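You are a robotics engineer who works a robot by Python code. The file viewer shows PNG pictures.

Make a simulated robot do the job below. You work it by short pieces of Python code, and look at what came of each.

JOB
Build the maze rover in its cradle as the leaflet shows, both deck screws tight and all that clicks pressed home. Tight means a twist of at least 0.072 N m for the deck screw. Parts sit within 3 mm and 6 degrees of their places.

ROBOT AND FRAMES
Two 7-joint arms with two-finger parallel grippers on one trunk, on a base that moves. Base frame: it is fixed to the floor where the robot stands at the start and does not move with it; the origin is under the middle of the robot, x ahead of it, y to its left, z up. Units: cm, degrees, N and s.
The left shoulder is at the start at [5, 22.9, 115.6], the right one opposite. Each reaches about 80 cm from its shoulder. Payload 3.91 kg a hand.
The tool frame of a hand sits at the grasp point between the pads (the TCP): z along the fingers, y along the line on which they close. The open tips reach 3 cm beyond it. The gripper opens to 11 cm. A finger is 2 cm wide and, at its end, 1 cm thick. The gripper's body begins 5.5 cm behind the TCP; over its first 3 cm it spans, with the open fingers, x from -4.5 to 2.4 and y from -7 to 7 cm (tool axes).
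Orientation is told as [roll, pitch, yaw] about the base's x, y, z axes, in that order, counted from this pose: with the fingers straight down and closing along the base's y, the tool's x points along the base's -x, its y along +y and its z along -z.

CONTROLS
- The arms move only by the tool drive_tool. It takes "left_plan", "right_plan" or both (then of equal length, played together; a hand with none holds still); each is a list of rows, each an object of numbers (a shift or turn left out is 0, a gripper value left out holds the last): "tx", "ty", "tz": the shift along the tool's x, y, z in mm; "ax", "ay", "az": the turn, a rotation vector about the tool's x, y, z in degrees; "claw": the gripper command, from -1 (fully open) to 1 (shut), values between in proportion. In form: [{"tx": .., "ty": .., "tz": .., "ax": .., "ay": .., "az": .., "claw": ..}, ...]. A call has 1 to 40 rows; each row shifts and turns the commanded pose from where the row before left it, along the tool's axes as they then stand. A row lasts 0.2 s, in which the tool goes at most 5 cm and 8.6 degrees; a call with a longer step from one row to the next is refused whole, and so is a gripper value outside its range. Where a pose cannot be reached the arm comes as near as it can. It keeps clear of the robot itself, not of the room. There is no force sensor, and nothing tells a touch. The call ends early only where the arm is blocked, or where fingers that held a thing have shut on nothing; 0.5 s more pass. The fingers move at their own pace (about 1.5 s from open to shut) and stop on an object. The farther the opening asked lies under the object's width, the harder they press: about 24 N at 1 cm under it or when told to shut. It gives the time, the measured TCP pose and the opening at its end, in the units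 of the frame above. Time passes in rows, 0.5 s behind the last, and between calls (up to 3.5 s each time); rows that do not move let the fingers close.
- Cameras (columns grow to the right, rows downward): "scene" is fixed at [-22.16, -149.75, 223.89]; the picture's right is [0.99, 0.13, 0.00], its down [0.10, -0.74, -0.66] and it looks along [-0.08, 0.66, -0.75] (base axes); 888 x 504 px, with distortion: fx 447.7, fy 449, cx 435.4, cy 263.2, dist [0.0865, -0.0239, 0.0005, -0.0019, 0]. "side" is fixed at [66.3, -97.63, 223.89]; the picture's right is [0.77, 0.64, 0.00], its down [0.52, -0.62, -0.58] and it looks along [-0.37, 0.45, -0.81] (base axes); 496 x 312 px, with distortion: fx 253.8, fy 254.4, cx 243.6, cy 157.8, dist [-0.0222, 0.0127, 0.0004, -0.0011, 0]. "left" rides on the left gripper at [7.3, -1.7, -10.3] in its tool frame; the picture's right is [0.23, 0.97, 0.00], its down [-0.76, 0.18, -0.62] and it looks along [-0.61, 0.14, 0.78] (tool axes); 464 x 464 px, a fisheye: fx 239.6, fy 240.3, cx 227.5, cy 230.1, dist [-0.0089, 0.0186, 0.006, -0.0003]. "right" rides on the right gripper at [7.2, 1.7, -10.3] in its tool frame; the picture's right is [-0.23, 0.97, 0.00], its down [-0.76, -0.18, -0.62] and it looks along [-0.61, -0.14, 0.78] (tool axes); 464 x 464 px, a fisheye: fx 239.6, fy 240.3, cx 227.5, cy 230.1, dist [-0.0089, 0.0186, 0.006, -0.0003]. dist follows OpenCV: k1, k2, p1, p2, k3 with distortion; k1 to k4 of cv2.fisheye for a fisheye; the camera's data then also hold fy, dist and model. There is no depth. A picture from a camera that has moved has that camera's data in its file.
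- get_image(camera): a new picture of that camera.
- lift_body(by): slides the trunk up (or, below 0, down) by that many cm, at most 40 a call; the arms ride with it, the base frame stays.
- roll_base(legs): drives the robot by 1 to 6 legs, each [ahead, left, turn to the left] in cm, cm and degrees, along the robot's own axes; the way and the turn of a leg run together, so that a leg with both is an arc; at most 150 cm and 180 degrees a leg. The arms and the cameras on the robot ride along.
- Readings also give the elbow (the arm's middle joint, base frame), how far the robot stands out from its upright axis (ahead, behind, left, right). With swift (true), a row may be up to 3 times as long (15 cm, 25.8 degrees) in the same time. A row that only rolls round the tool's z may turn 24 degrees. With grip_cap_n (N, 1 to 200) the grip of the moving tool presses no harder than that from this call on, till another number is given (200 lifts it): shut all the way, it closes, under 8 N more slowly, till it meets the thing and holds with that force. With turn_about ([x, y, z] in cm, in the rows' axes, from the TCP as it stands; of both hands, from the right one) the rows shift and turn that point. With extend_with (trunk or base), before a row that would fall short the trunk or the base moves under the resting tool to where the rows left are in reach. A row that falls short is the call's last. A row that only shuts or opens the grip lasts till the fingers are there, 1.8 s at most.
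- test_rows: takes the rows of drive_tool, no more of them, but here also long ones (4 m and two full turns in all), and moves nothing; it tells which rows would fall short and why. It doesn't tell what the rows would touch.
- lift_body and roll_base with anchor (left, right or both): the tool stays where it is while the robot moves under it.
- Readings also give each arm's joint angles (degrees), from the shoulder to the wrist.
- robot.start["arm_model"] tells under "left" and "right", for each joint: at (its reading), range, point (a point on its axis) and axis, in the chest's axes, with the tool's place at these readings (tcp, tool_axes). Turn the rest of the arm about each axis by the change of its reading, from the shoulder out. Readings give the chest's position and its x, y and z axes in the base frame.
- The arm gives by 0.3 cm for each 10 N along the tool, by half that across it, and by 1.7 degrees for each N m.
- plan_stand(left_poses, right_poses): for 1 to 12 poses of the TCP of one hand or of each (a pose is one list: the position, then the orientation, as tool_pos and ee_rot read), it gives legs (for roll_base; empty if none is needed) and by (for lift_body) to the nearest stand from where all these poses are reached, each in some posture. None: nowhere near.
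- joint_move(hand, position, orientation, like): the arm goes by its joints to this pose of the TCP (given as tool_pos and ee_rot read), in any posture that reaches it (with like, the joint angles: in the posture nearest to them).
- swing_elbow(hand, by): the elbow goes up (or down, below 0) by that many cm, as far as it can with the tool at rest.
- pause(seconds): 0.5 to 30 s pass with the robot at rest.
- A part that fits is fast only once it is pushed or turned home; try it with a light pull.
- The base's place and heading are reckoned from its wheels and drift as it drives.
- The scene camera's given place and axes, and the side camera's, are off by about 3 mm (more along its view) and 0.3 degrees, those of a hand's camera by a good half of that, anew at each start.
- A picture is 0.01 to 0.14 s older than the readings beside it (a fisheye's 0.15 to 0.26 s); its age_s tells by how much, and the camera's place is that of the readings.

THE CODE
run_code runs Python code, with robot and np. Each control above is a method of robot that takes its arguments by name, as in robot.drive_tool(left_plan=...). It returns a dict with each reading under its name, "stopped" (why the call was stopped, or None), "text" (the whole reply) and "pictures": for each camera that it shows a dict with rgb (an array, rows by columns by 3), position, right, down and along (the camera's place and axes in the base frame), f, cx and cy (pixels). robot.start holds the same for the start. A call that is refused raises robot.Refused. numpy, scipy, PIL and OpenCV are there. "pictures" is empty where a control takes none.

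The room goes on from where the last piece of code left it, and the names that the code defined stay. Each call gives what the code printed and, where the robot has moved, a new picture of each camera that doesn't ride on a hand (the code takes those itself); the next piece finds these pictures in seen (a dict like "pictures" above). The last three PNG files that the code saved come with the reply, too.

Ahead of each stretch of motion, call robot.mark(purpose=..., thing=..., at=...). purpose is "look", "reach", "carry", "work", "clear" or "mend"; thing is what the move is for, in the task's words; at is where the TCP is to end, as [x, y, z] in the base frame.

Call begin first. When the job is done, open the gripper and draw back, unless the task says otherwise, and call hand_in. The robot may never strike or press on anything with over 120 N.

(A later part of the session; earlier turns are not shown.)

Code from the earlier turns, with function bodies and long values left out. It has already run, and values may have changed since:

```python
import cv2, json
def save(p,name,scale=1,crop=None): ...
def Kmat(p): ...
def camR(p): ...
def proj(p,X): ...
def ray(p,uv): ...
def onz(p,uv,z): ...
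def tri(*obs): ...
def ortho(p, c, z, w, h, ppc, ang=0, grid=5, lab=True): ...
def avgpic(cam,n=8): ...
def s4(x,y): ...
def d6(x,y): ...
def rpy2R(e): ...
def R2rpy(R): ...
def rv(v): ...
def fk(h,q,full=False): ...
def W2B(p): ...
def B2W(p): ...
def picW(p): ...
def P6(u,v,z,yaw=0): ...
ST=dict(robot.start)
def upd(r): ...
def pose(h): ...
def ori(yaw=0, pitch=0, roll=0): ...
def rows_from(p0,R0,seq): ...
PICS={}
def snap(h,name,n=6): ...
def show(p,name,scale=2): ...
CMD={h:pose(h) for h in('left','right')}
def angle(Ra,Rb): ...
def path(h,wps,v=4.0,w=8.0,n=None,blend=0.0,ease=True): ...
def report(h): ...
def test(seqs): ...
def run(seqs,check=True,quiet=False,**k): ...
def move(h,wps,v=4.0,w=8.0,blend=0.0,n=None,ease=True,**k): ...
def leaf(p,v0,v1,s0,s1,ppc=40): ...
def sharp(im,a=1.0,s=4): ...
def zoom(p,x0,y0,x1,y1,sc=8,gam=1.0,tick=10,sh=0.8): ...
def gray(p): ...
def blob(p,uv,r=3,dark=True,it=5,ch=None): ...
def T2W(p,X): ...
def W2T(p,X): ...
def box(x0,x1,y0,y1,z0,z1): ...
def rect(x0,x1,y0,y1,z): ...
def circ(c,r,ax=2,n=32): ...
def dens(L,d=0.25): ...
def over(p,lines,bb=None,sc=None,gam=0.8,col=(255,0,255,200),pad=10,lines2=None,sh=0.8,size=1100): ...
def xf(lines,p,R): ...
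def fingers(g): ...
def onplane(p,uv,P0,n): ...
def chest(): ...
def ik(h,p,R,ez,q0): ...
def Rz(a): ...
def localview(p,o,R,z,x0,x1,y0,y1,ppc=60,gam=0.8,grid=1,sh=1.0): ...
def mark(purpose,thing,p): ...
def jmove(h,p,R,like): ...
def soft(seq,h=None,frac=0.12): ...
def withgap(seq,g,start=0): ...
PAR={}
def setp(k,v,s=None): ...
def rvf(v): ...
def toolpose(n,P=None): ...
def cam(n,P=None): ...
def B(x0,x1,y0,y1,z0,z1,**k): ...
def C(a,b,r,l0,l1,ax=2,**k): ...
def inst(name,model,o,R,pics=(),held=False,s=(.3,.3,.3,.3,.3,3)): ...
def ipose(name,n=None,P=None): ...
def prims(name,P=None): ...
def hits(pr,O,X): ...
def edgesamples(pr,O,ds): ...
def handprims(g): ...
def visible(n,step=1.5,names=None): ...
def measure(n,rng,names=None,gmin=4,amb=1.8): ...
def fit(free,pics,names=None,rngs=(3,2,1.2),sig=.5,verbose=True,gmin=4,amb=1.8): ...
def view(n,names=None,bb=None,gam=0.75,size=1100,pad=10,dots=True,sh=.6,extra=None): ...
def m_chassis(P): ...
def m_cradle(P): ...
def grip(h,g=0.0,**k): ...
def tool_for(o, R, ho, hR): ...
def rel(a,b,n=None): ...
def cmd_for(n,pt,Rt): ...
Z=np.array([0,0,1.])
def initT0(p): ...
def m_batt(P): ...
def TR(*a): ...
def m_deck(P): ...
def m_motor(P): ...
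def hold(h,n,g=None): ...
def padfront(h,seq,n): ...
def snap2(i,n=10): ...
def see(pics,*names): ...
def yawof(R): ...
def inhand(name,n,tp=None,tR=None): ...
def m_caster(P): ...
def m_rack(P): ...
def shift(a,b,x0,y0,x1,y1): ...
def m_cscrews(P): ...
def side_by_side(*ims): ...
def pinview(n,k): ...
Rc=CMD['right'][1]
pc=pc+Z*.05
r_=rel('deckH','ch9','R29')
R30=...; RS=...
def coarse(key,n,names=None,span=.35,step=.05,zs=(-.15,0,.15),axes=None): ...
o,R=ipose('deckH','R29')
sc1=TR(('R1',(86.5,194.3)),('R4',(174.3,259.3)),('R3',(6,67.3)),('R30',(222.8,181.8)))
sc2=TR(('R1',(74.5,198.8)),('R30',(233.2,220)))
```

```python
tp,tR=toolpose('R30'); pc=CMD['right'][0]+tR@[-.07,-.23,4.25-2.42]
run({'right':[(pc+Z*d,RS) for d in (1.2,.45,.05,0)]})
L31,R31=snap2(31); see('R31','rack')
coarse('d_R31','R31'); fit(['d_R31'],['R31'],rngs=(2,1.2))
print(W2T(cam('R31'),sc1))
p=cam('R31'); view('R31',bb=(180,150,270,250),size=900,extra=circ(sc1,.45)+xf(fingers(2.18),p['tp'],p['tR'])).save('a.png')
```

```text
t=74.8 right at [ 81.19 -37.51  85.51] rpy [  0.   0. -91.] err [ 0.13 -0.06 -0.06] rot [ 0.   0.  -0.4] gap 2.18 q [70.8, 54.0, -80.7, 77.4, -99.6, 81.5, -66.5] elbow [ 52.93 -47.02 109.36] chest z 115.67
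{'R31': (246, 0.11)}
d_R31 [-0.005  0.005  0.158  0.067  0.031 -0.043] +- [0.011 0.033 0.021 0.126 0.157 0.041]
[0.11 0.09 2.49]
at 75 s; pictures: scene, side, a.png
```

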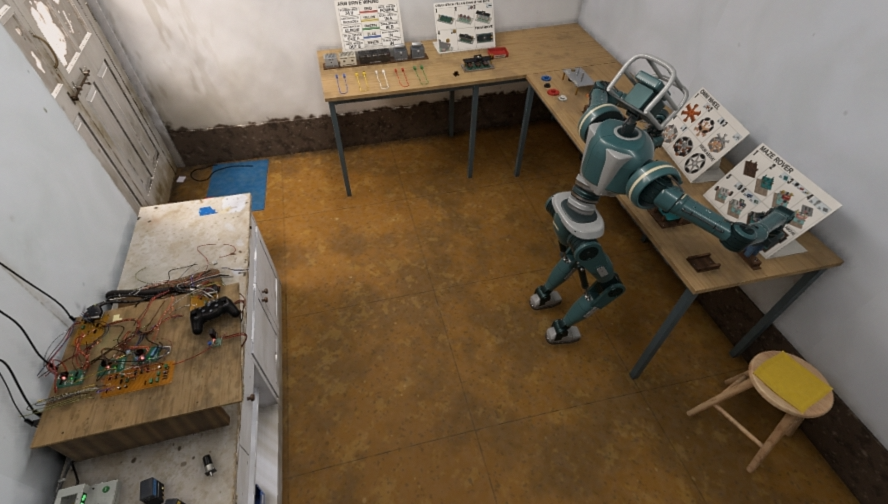

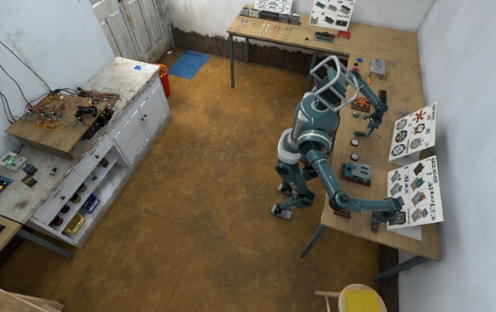

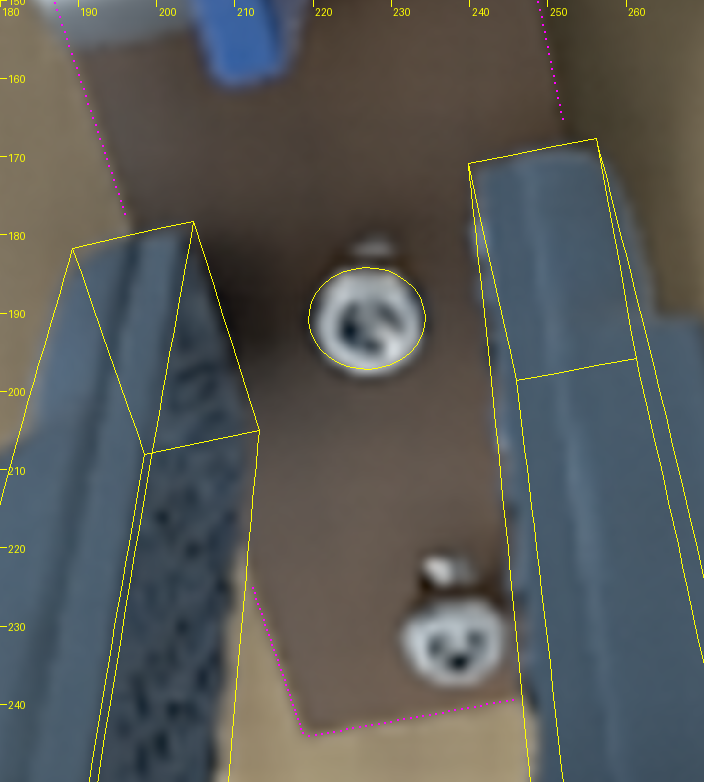

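```python
grip('right',0)
L32,R32=snap2(32)
ko,kR=ipose('ch9'); HL=ko+kR@[-.59,4.595,3.18]; HR=ko+kR@[-.59,-4.595,3.18]; print(HL,HR)
p0=CMD['right'][0]; R1s=ori(50); pt=HL+Z*4.8-R1s@[.08,0,0]
if .55<ST['right_finger_gap']<1.05:
    mark('carry','the first deck screw',HL+Z*3.4)
    s=soft(path('right',[(p0+Z*2.5,None),(p0+[-2,1,6],ori(-75)),(pt+[3,-8,3.2],ori(20)),(pt+Z*1.5,R1s),(pt,None)],v=2.5,w=8.3,blend=.5)); run({'right':s+[s[-1]]})
L33,R33=snap2(33); see('R33','cradle','ch9','deck1','mA1','mB1')
o,R=ipose('ch9'); inst('cas1','caster',o+R@[-5.706,0,.38],np.eye(3),['R33'],s=(.05,.05,.05,.1,.1,.01))
coarse('d_R33','R33',['cradle','deck1']); fit(['d_R33','p_deck1','p_ch9'],['R33'],names=['cradle','deck1','ch9'],rngs=(2,1.2))
view('R33').save('a.png')
side_by_side(zoom(R32,205,165,245,210,16,.9,5,sh=.5),zoom(R33,205,165,245,210,16,.9,5,sh=.5)).save('b.png')
```

```text
t=75.8 right at [ 81.19 -37.51  85.51] rpy [  0.   0. -91.] err [ 0.13 -0.07 -0.06] rot [ 0.   0.  -0.4] gap 0.81 q [70.8, 54.0, -80.7, 77.4, -99.6, 81.5, -66.5] elbow [ 52.93 -47.02 109.36] chest z 115.67
[67.45 -2.03 86.57] [ 67.38 -11.21  86.57]
t=80.3 right at [67.54 -2.03 91.17] rpy [-0.1  0.  49.8] err [ 0.04 -0.07 -0.2 ] rot [-0.06 -0.08 -0.2 ] gap 0.81 q [79.5, 19.7, -88.8, 106.9, -100.2, 90.6, -143.5] elbow [ 63.63 -31.98 110.24] chest z 115.63
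{'R33': (811, 0.13)}
d_R33 [-0.026 -0.017  0.208  0.1   -0.12   0.175] +- [0.014 0.018 0.017 0.081 0.08  0.065]
p_deck1 [67.962 -6.513 86.559  0.038  0.008 -0.74 ] +- [0.01  0.012 0.02  0.083 0.08  0.079]
p_ch9 [67.932 -6.599 83.414 -0.001  0.002 -0.053] +- [0.007 0.012 0.015 0.02  0.02  0.091]
at 80 s; pictures: scene, side, a.png, b.png
```

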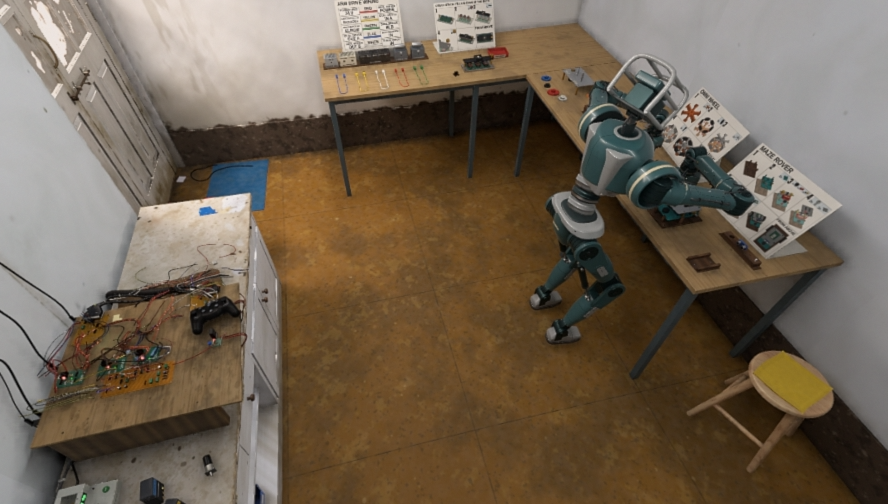

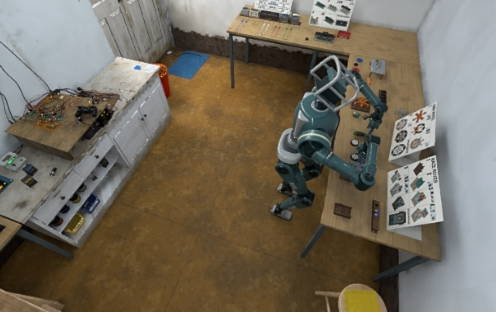

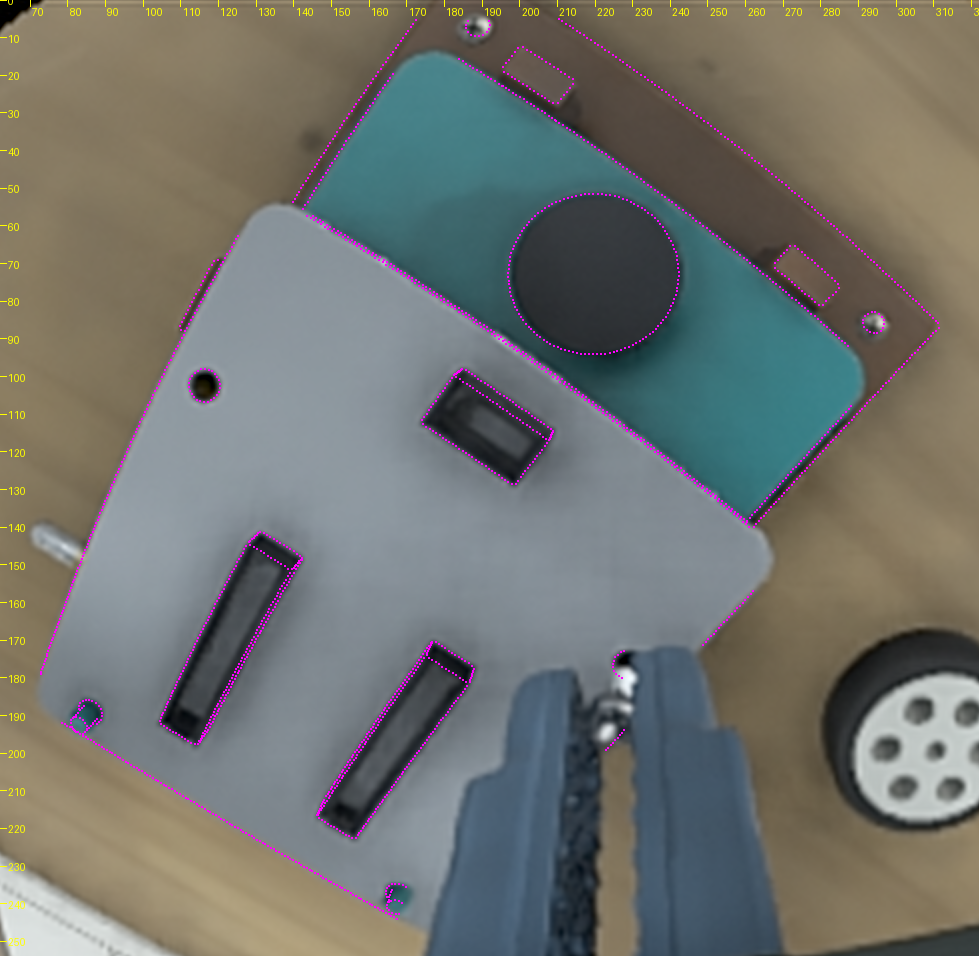

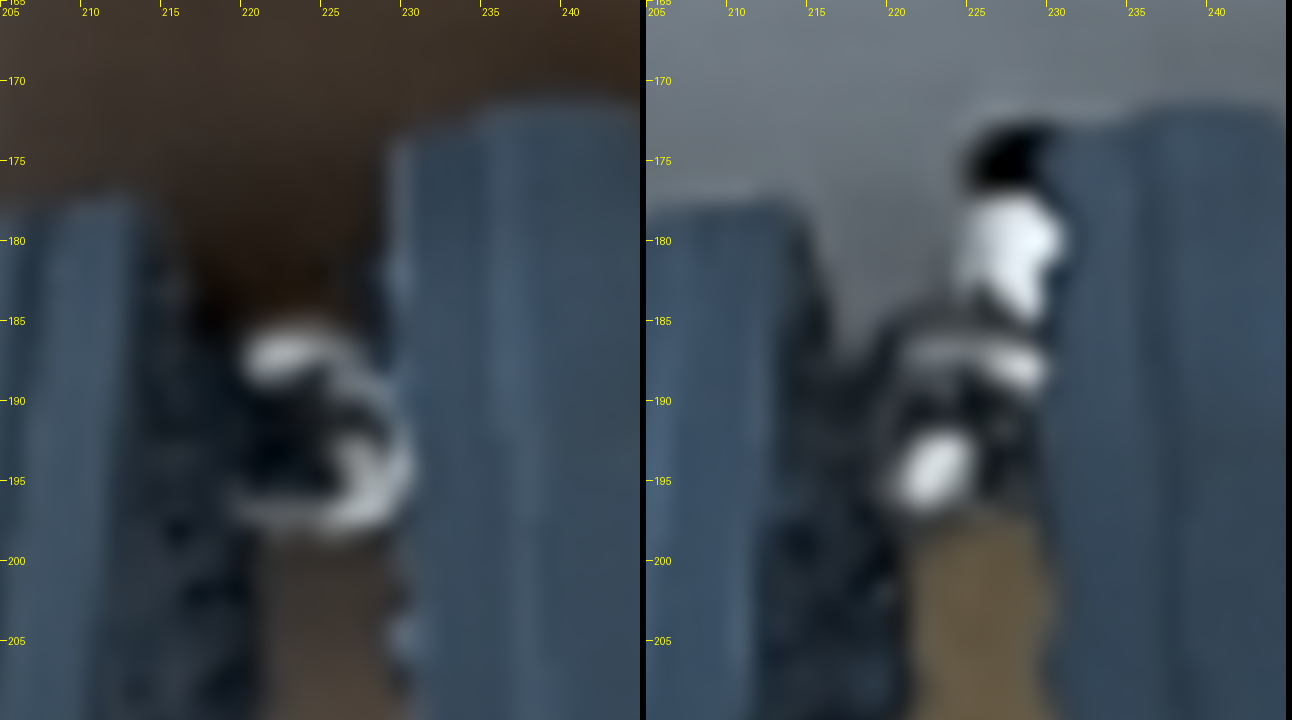

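```python
def screwlines(x,y,z,L,rh=.44,rs=.22):
    return circ([x,y,z],rh*.92)+circ([x,y,z+.33],rh)+circ([x,y,z+L],rs)
p=cam('R33'); do,dR=ipose('deck1'); ko,kR=ipose('ch9')
hd=do+dR@[-.61,4.6,0]; hs=ko+kR@[-.584,4.593,2.86]; print(hd,hs,W2T(p,hd),W2T(p,hs))
ims=[view('R33',bb=(208,163,244,205),size=800,dots=False,gam=.7,extra=xf(screwlines(.07,0,2.49,L),p['tp'],p['tR'])+circ(hd,.31)) for L in (1.6,1.9)]
side_by_side(*ims).save('a.png')
hd2=do+dR@[-.61,-4.6,0]; hs2=ko+kR@[-.584,-4.593,2.86]
view('R33',bb=(104,90,128,114),size=800,dots=False,gam=.5,extra=circ(hd2,.31)+circ(hs2,.24)).save('b.png')
```

```text
[67.45 -1.9  86.56] [67.39 -2.   86.27] [-0.1   0.19  4.83] [0.02 0.17 5.12]
at 80 s; pictures: a.png, b.png
```

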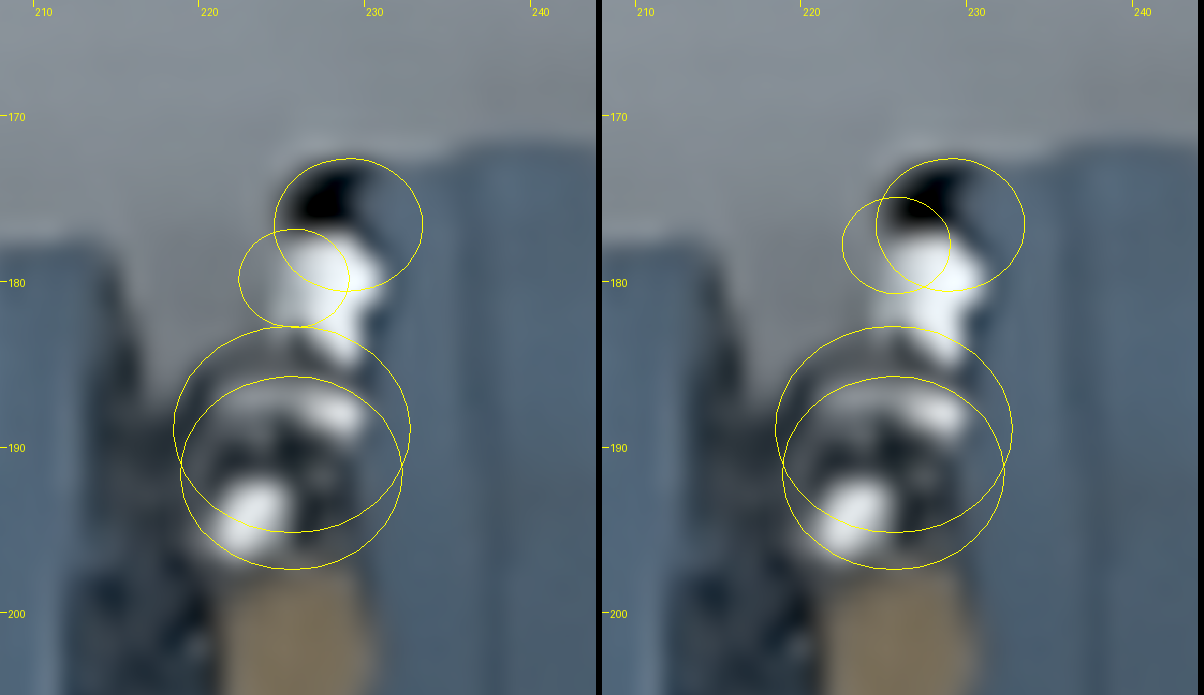

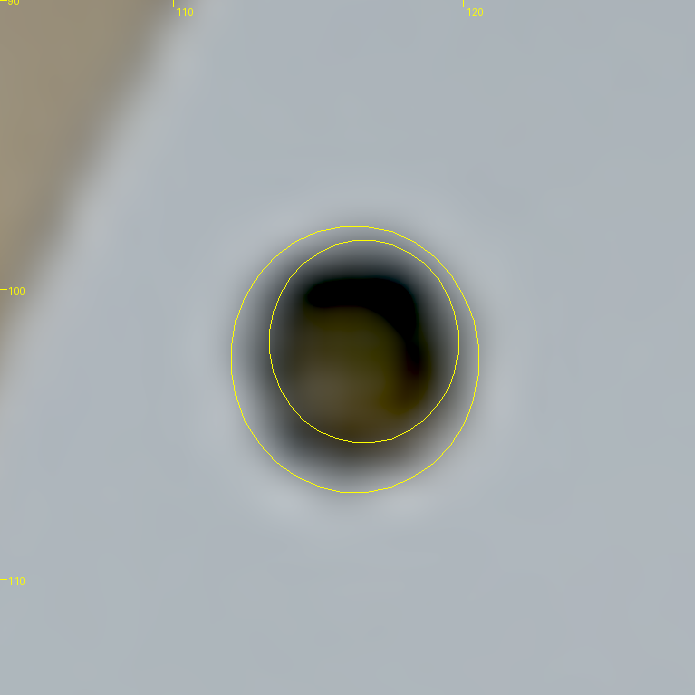

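```python
tp,tR=toolpose('R33'); pc=CMD['right'][0]+tR@[-.16,.07,.55]
run({'right':[(pc+Z*d,R1s) for d in (.3,.05,0,0)]})
L34,R34=snap2(34,20); see('R34','cradle','ch9','deck1','mA1','mB1','cas1')
def locate(n,names,**k):
    coarse('d_'+n,n,names); fit(['d_'+n],[n],names=names,rngs=(2,1.2),**k)
locate('R34',['cradle','deck1','ch9'])
p=cam('R34'); print(W2T(p,hd),W2T(p,hs))
side_by_side(view('R34',bb=(212,167,242,202),size=800,dots=False,gam=.7,extra=xf(circ([.09,.11,4.05],.21),p['tp'],p['tR'])+circ(hd,.255)),view('R34',bb=(212,167,242,202),size=800,dots=False,gam=.9)).save('a.png')
```

```text
t=81.2 right at [67.69 -1.79 90.8 ] rpy [ 0.   0.  49.8] err [ 0.14  0.   -0.02] rot [ 0.   0.  -0.2] gap 0.81 q [79.1, 19.2, -89.2, 106.3, -100.7, 90.2, -143.6] elbow [ 63.66 -31.5  110.21] chest z 115.63
{'R34': (808, 0.15)}
d_R34 [-0.052 -0.004 -0.037 -0.025 -0.058  0.052] +- [0.007 0.006 0.008 0.054 0.047 0.033]
[0.18 0.1  4.21] [0.3  0.09 4.5 ]
at 81 s; pictures: scene, side, a.png
```

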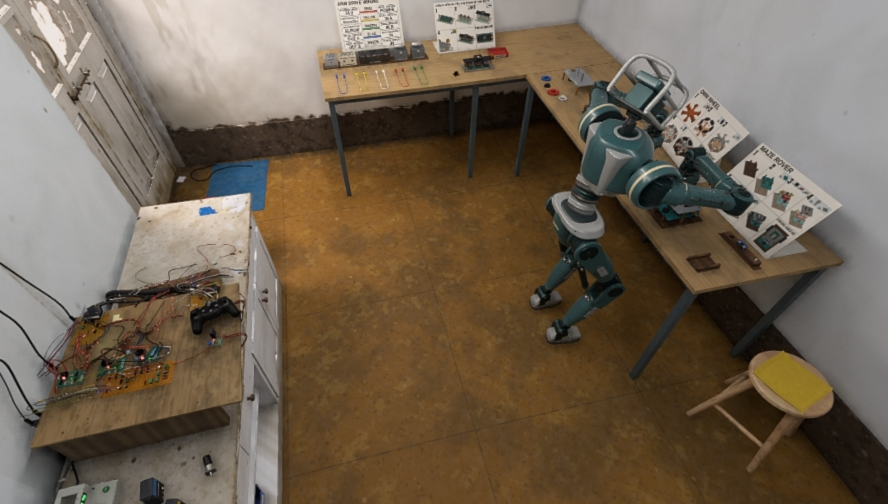

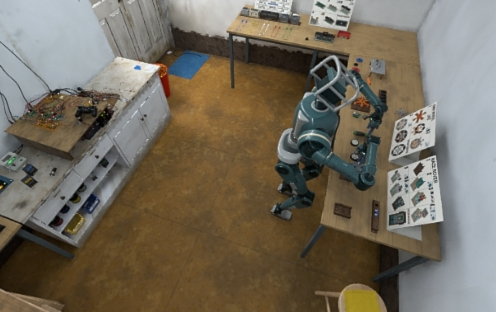

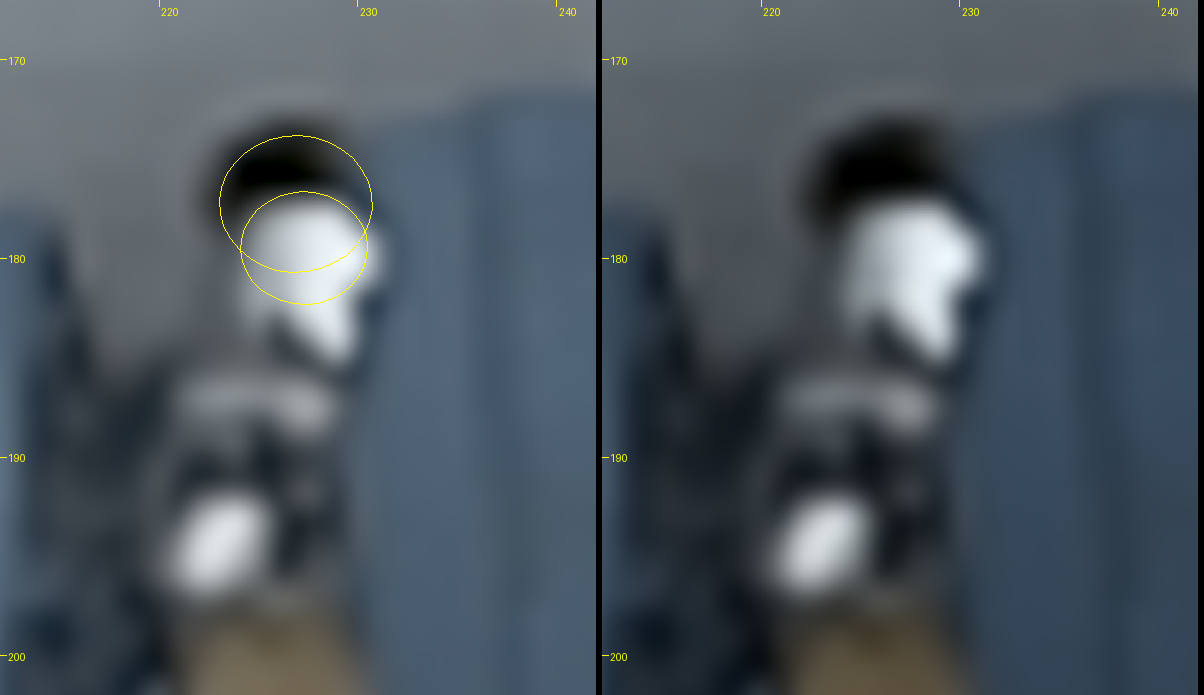

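```python
tp,tR=toolpose('R34'); pc=CMD['right'][0]+tR@[.13,-.03,.05]
run({'right':[(pc,R1s),(pc,R1s)]})
L35,R35=snap2(35,20); see('R35','cradle','ch9','deck1','mA1','mB1','cas1')
locate('R35',['cradle','deck1','ch9'])
p=cam('R35'); print(W2T(p,hd),W2T(p,hs))
side_by_side(view('R35',bb=(212,167,242,202),size=800,dots=False,gam=.7,extra=xf(circ([.07,.11,4.05],.21),p['tp'],p['tR'])+circ(hd,.255)),view('R35',bb=(212,167,242,202),size=800,dots=False,gam=.9)).save('a.png')
```

```text
t=81.8 right at [67.43 -1.98 90.67] rpy [-0.1  0.  49.8] err [-0.06 -0.06 -0.1 ] rot [-0.06 -0.08 -0.2 ] gap 0.81 q [79.1, 19.5, -89.2, 106.8, -100.7, 90.2, -143.4] elbow [ 63.52 -31.91 110.01] chest z 115.63
{'R35': (806, 0.14)}
d_R35 [ 0.193  0.032  0.122  0.02  -0.032  0.024] +- [0.007 0.006 0.007 0.054 0.047 0.033]
[0.08 0.17 4.26] [0.19 0.15 4.55]
at 82 s; pictures: scene, side, a.png
```

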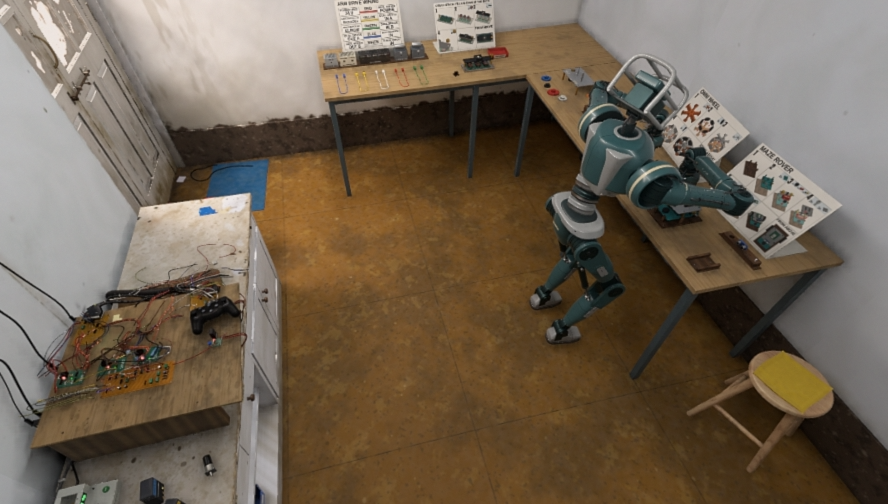

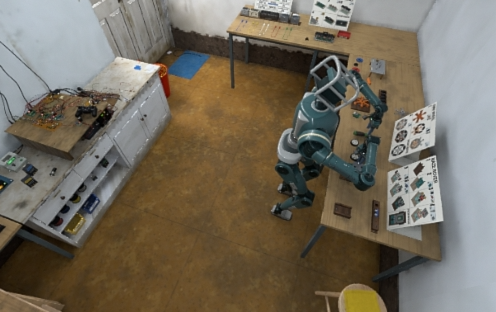

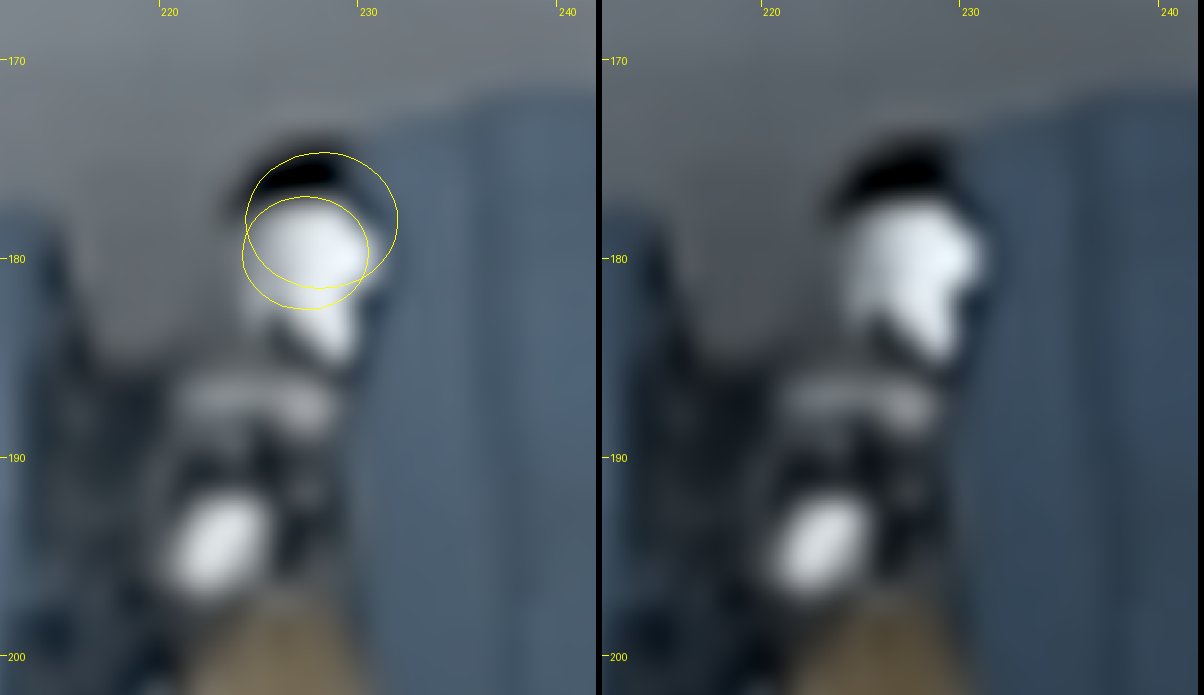

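```python
tp,tR=toolpose('R35'); p0=CMD['right'][0]; mark('work','the first deck screw',p0-Z*.8)
run({'right':[(p0+tR@d,R1s) for d in ([.02,0,.15],[.03,0,.3],[.04,0,.46],[.04,0,.46])]})
L36,R36=snap2(36,20); see('R36','cradle','ch9','deck1','mA1','mB1','cas1')
locate('R36',['cradle','ch9'])
p=cam('R36'); print(W2T(p,hd),W2T(p,hs))
side_by_side(view('R36',bb=(212,167,242,202),size=800,dots=False,gam=.7,extra=xf(circ([.07,.11,4.05],.21),p['tp'],p['tR'])+circ(hd,.255)),view('R36',bb=(212,167,242,202),size=800,dots=False,gam=.9)).save('a.png')
```

```text
t=82.7 right at [67.51 -2.   90.06] rpy [ 0.   0.  49.8] err [ 0.05 -0.06 -0.25] rot [ 0.   0.  -0.2] gap 0.81 q [78.7, 19.5, -89.6, 106.6, -101.3, 89.8, -143.5] elbow [ 63.73 -31.87 109.92] chest z 115.63
{'R36': (347, 0.15)}
d_R36 [-0.029  0.029  0.214 -0.099 -0.052  0.073] +- [0.014 0.015 0.015 0.086 0.1   0.052]
[-0.03  0.09  3.75] [0.09 0.07 4.04]
at 83 s; pictures: scene, side, a.png
```

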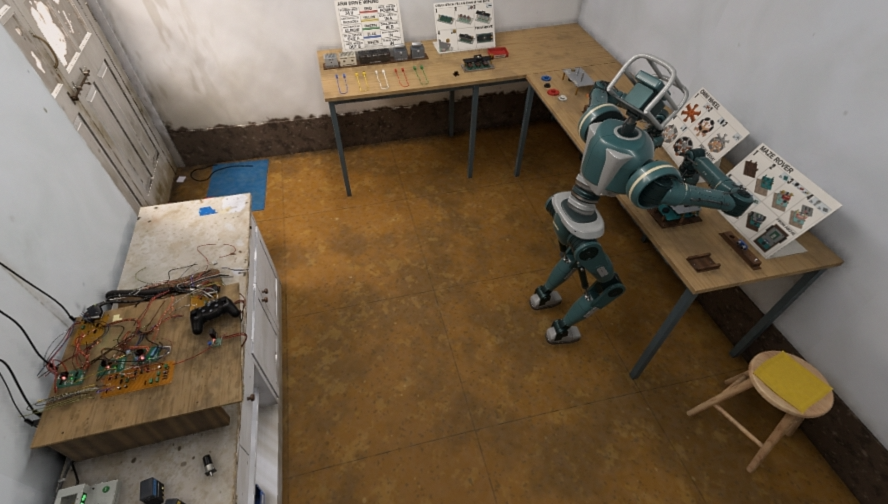

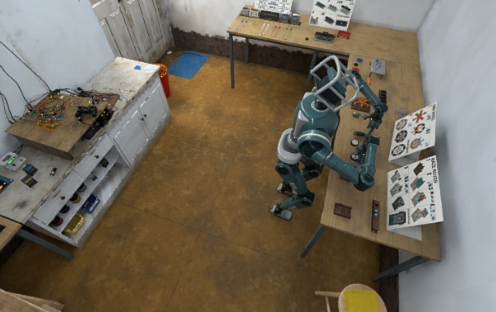

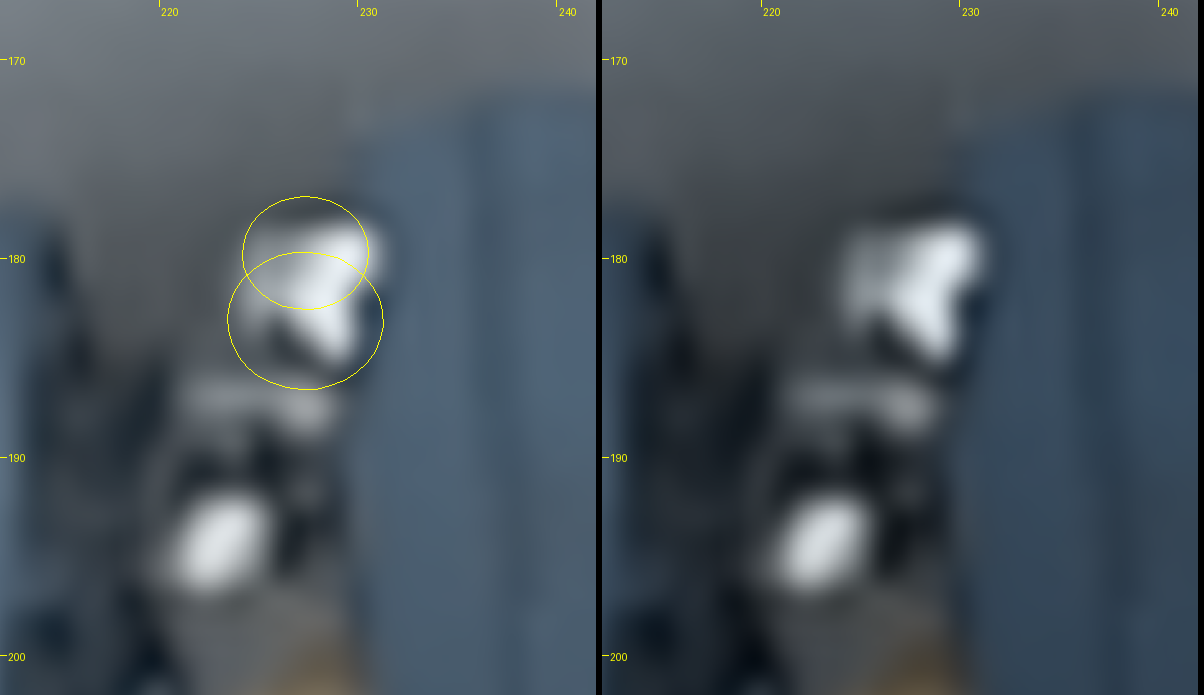

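```python
tp,tR=toolpose('R36'); p0=CMD['right'][0]
run({'right':[(p0+tR@d,R1s) for d in ([0,0,.13],[0,.02,.26],[0,.05,.36],[0,.05,.36])]})
L37,R37=snap2(37,20); see('R37','cradle','ch9','deck1','mA1','mB1','cas1')
locate('R37',['cradle','ch9']); fit(['p_deck1','p_ch9','d_R37'],['R37'],names=['cradle','ch9','deck1'],rngs=(2,1.2))
ko,kR=ipose('ch9'); hs=ko+kR@[-.584,4.593,2.86]; do,dR=ipose('deck1'); hd=do+dR@[-.6,4.6,0]
p=cam('R37'); print(W2T(p,hd),W2T(p,hs))
for n in('R33','R34','R35','R36','R37'): print(n,toolpose(n)[0]-PICS[n]['cmd'][0])
side_by_side(view('R37',bb=(212,167,242,202),size=800,dots=False,gam=.7,extra=circ(hd,.255)),view('R37',bb=(212,167,242,202),size=800,dots=False,gam=.9)).save('a.png')
```

```text
t=83.7 right at [67.5  -1.94 89.97] rpy [-0.1  0.  49.8] err [ 0.07 -0.03  0.02] rot [-0.06 -0.08 -0.2 ] gap 0.81 q [78.3, 19.4, -89.9, 106.4, -101.7, 89.4, -143.5] elbow [ 63.84 -31.95 109.49] chest z 115.63
{'R37': (335, 0.17)}
d_R37 [-0.071  0.002 -0.048 -0.017  0.095  0.24 ] +- [0.013 0.014 0.013 0.081 0.099 0.056]
{'R37': (867, 0.14)}
p_deck1 [68.066 -6.6   86.556  0.004 -0.031 -0.415] +- [0.009 0.014 0.018 0.08  0.075 0.082]
p_ch9 [68.025 -6.627 83.42   0.001  0.002 -0.305] +- [0.007 0.012 0.014 0.02  0.02  0.088]
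d_R37 [ 0.012 -0.012 -0.042 -0.035 -0.106  0.082] +- [0.012 0.017 0.015 0.077 0.072 0.069]
[-0.01 -0.04  3.37] [ 0.04 -0.03  3.65]
R33 [ 0.02 -0.14  0.02]
R34 [ 0.09 -0.03 -0.05]
R35 [ 0.13 -0.03  0.05]
R36 [ 0.03 -0.03  0.  ]
R37 [ 0.07 -0.06 -0.02]
at 84 s; pictures: scene, side, a.png
```

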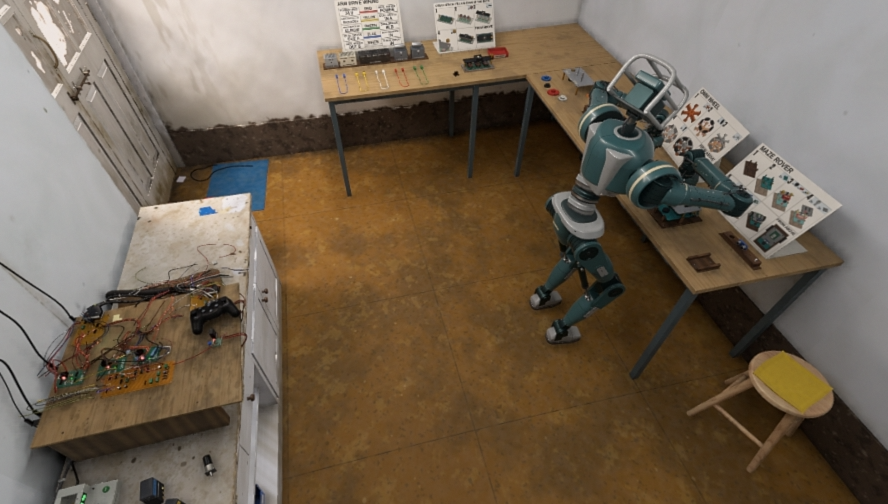

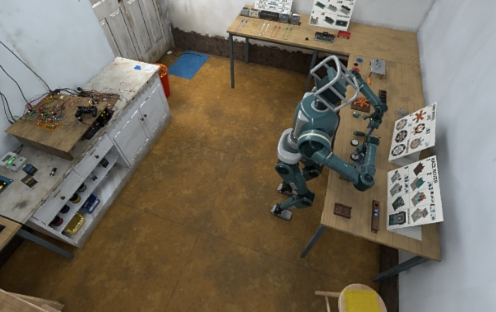

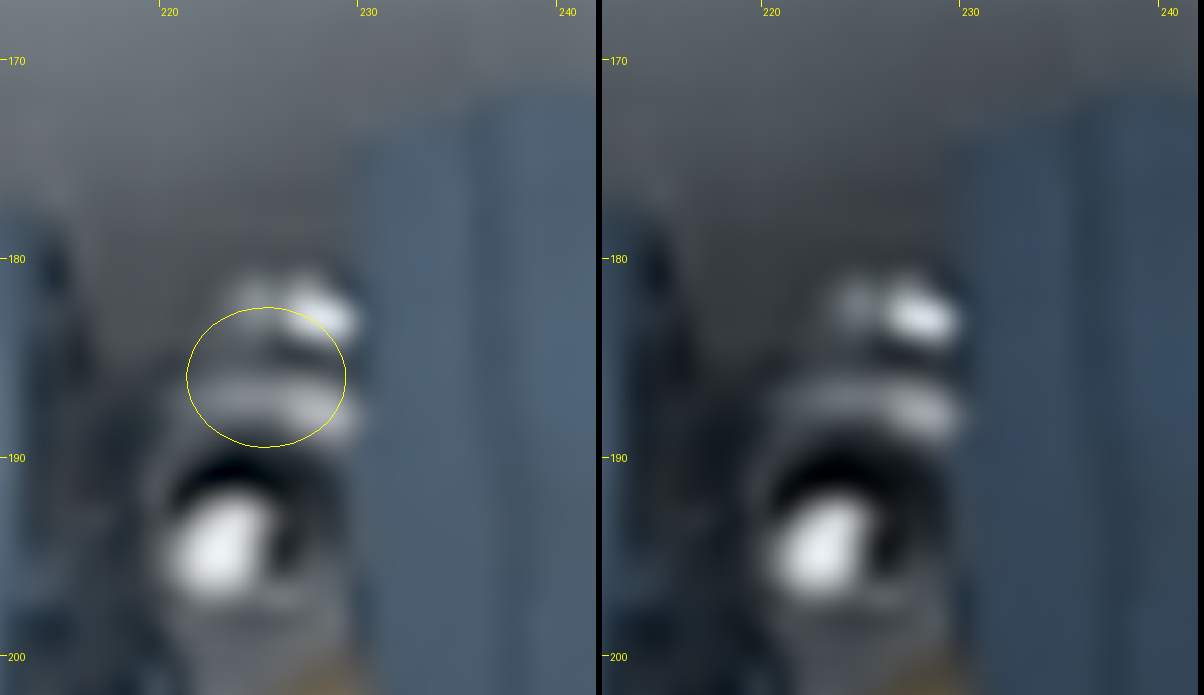

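```python
tp,tR=toolpose('R37'); p0=CMD['right'][0]
run({'right':[(p0+tR@d,R1s) for d in ([0,0,.13],[0,0,.26],[0,0,.26])]})
L38,R38=snap2(38,20); see('R38','cradle','ch9','deck1','mA1','mB1','cas1')
locate('R38',['cradle','ch9','deck1'])
p=cam('R38'); print(W2T(p,hd),W2T(p,hs),toolpose('R38')[0]-PICS['R38']['cmd'][0])
side_by_side(view('R38',bb=(212,167,242,202),size=800,dots=False,gam=.7,extra=circ(hd,.255)),view('R38',bb=(212,167,242,202),size=800,dots=False,gam=.9)).save('a.png')
```

```text
t=84.4 right at [67.52 -1.99 89.74] rpy [-0.1  0.  49.8] err [ 0.09 -0.08  0.05] rot [-0.06 -0.08 -0.2 ] gap 0.81 q [78.2, 19.4, -90.1, 106.3, -102.0, 89.3, -143.6] elbow [ 63.73 -31.81 109.53] chest z 115.65
{'R38': (870, 0.14)}
d_R38 [-0.026  0.056 -0.008 -0.049 -0.093  0.04 ] +- [0.006 0.005 0.006 0.046 0.041 0.03 ]
[ 0.01 -0.04  3.19] [ 0.06 -0.03  3.47] [ 0.08 -0.04  0.06]
at 84 s; pictures: scene, side, a.png
```

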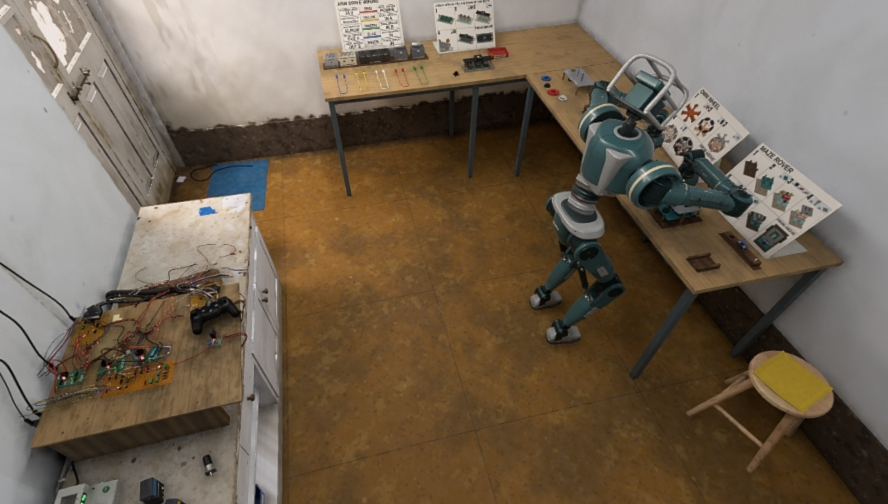

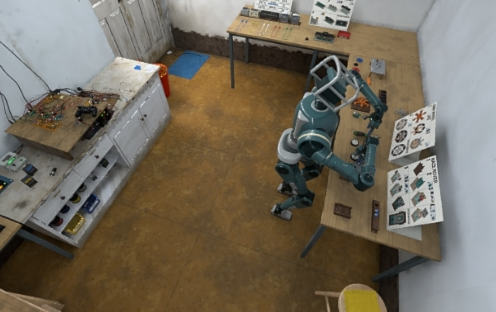

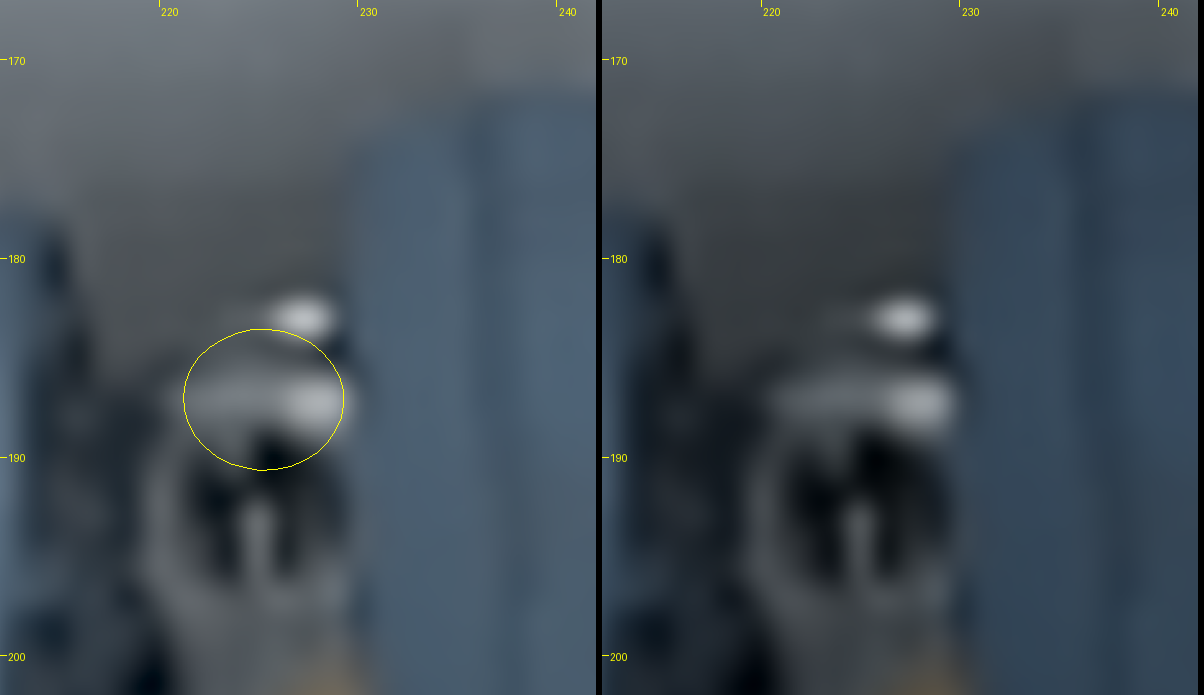

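```python
def spin(h,pivot,ang,dz=0.0,step=20,axis=None):
    """turn clockwise (seen from above) by ang about the vertical through the tool point pivot"""
    p0,R0=CMD[h]; c=p0+R0@np.array(pivot,float); n=int(np.ceil(abs(ang)/step))+1
    k=np.ones(n); k[0]=.5; k[-1]=.5; f=np.cumsum(k)/k.sum(); ax=Z if axis is None else axis
    return [(c+rv(-ax*ang*t)@(p0-c)+Z*dz*t,rv(-ax*ang*t)@R0) for t in f]
s=spin('right',[.06,0,0],305,-.1); print(len(s))
run({'right':s+[s[-1]]},swift=True)
L39,R39=snap2(39,20); see('R39','cradle','ch9','deck1','mA1','mB1','cas1')
locate('R39',['cradle','ch9','deck1']); fit(['p_deck1','p_ch9','d_R39'],['R39'],names=['cradle','ch9','deck1'],rngs=(2,1.2))
ko,kR=ipose('ch9'); hs=ko+kR@[-.584,4.593,2.86]; do,dR=ipose('deck1'); hd=do+dR@[-.6,4.6,0]
p=cam('R39'); print(W2T(p,hd),W2T(p,hs),toolpose('R39')[0]-PICS['R39']['cmd'][0])
view('R39').save('b.png')
side_by_side(view('R39',bb=(212,167,242,202),size=800,dots=False,gam=.7,extra=circ(hd,.255)),view('R39',bb=(212,167,242,202),size=800,dots=False,gam=.9)).save('a.png')
```

```text
17
t=88.2 right at [67.37 -1.92 89.65] rpy [ -0.1   0.  104.8] err [ 0.   -0.02  0.06] rot [ 0.03 -0.1  -0.2 ] gap 0.81 q [64.5, 17.9, -75.7, 106.5, -112.1, 102.0, 157.8] elbow [ 61.74 -30.95 103.02] chest z 115.67
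{'R39': (482, 0.45)}
d_R39 [ 0.298  0.37   0.092 -0.087 -0.088  0.405] +- [0.011 0.008 0.011 0.085 0.074 0.071]
{'R39': (527, 0.44)}
p_deck1 [67.914 -6.709 86.523  0.001  0.018 -1.656] +- [0.026 0.029 0.048 0.091 0.093 0.138]
p_ch9 [67.964 -6.763 83.383 -0.     0.    -0.013] +- [0.018 0.028 0.019 0.02  0.02  0.132]
d_R39 [ 0.176  0.242 -0.01   0.083 -0.325  0.164] +- [0.03  0.031 0.046 0.113 0.113 0.102]
[0.06 0.1  3.25] [0.11 0.2  3.53] [ 0.17 -0.11  0.18]
at 88 s; pictures: scene, side, b.png, a.png
```

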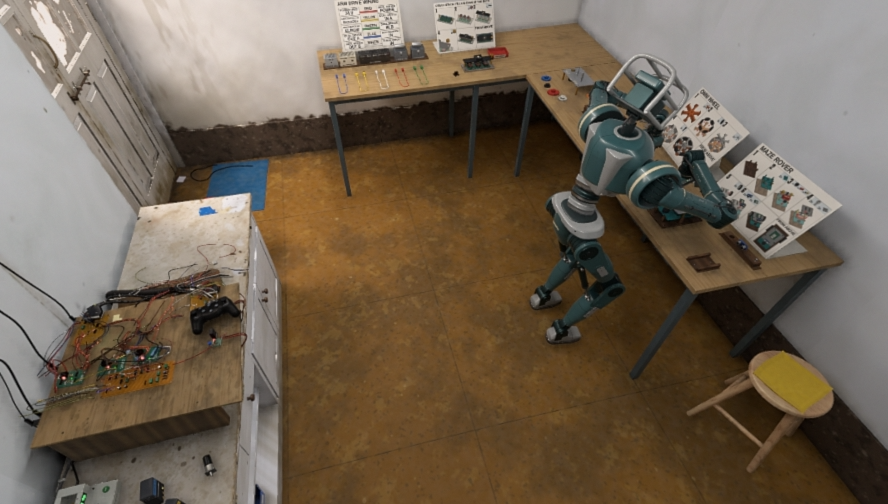

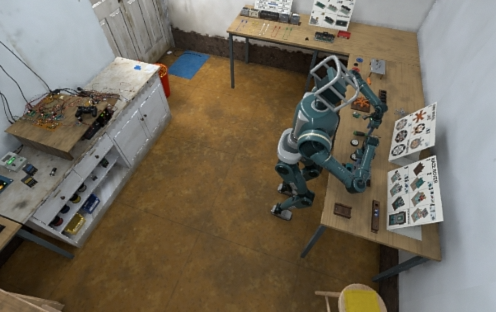

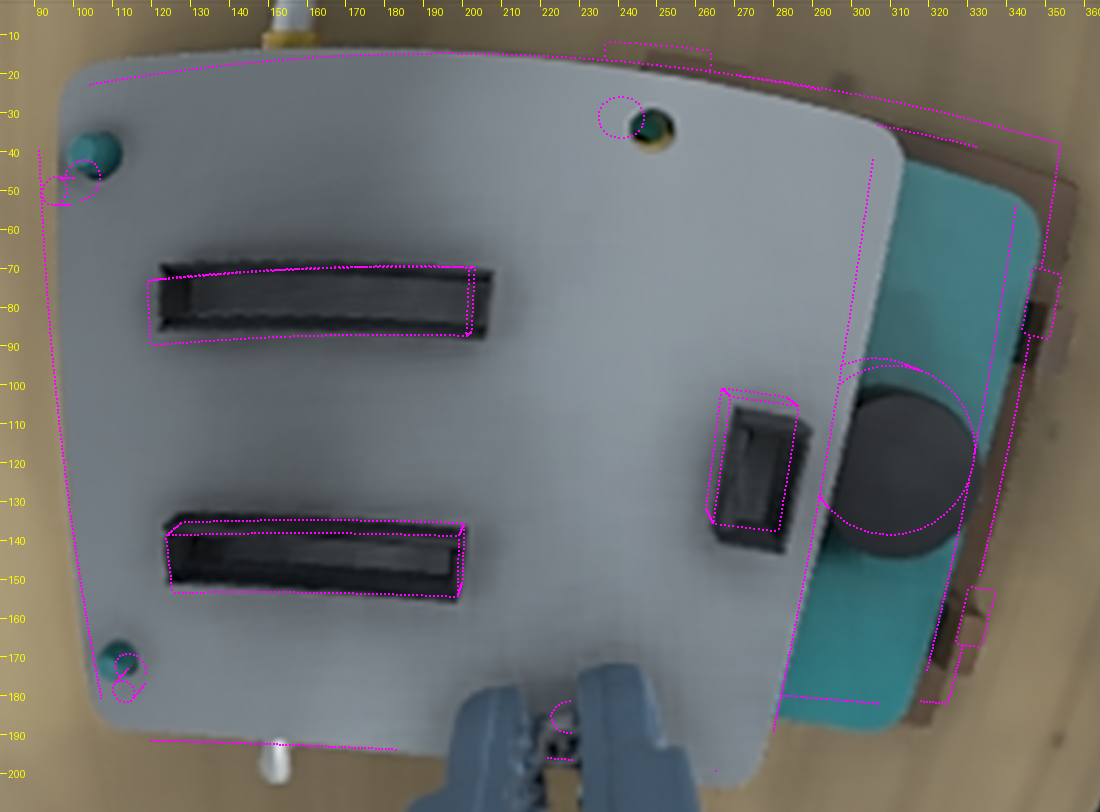

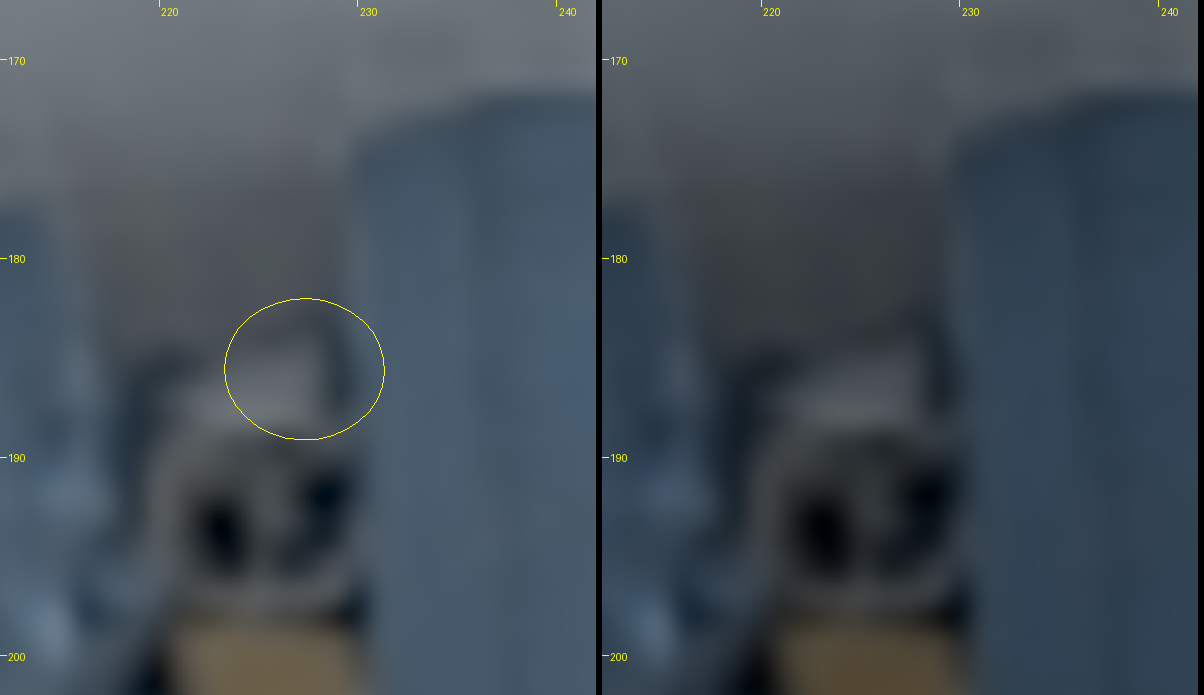

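```python
PAR['p_deck1'][:]=[68.066,-6.6,86.556,0,0,-.415]; PAR['p_ch9'][:]=[68.025,-6.627,83.42,0,0,-.305]
R39['T0']=(R39['tp'].copy(),Rz(4)@R39['tR']); setp('d_R39',np.zeros(6),[.1,.1,.1,.2,.2,3])
best=None
for a in(-1.5,-.75,0,.75,1.5):
    PAR['d_R39'][:]=[0,0,0,0,0,a]; locate('R39',['cradle','ch9','deck1'],verbose=False); m=measure('R39',1.2); print(a,PAR['d_R39'],len(m['i']))
    if best is None or len(m['i'])>best[0]: best=(len(m['i']),PAR['d_R39'].copy())
PAR['d_R39']=best[1]
ko,kR=ipose('ch9'); hs=ko+kR@[-.584,4.593,2.86]; do,dR=ipose('deck1'); hd=do+dR@[-.6,4.6,0]
p=cam('R39'); print(W2T(p,hd),W2T(p,hs),toolpose('R39')[0]-PICS['R39']['cmd'][0])
view('R39').save('b.png')
hd2=do+dR@[-.6,-4.6,0]; hs2=ko+kR@[-.584,-4.593,2.86]; print(hd2,hs2)
view('R39',bb=(236,22,262,47),size=800,dots=False,gam=.6,extra=circ(hd2,.255)+circ(hs2,.24)).save('a.png')
```

```text
-1.5 [ 0.17 -0.09  0.06 -0.1   0.49  0.57] 1249
-0.75 [ 0.17 -0.09  0.06 -0.1   0.49  0.56] 1249
0 [ 0.17 -0.1   0.06 -0.06  0.49  0.57] 1259
0.75 [ 0.17 -0.09  0.06 -0.1   0.49  0.58] 1246
1.5 [ 0.17 -0.1   0.05 -0.12  0.49  0.62] 1235
[-0.02 -0.03  3.15] [-0.    0.02  3.43] [ 0.17 -0.12  0.12]
[ 67.39 -11.19  86.56] [ 67.38 -11.21  86.28]
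at 88 s; pictures: b.png, a.png
```

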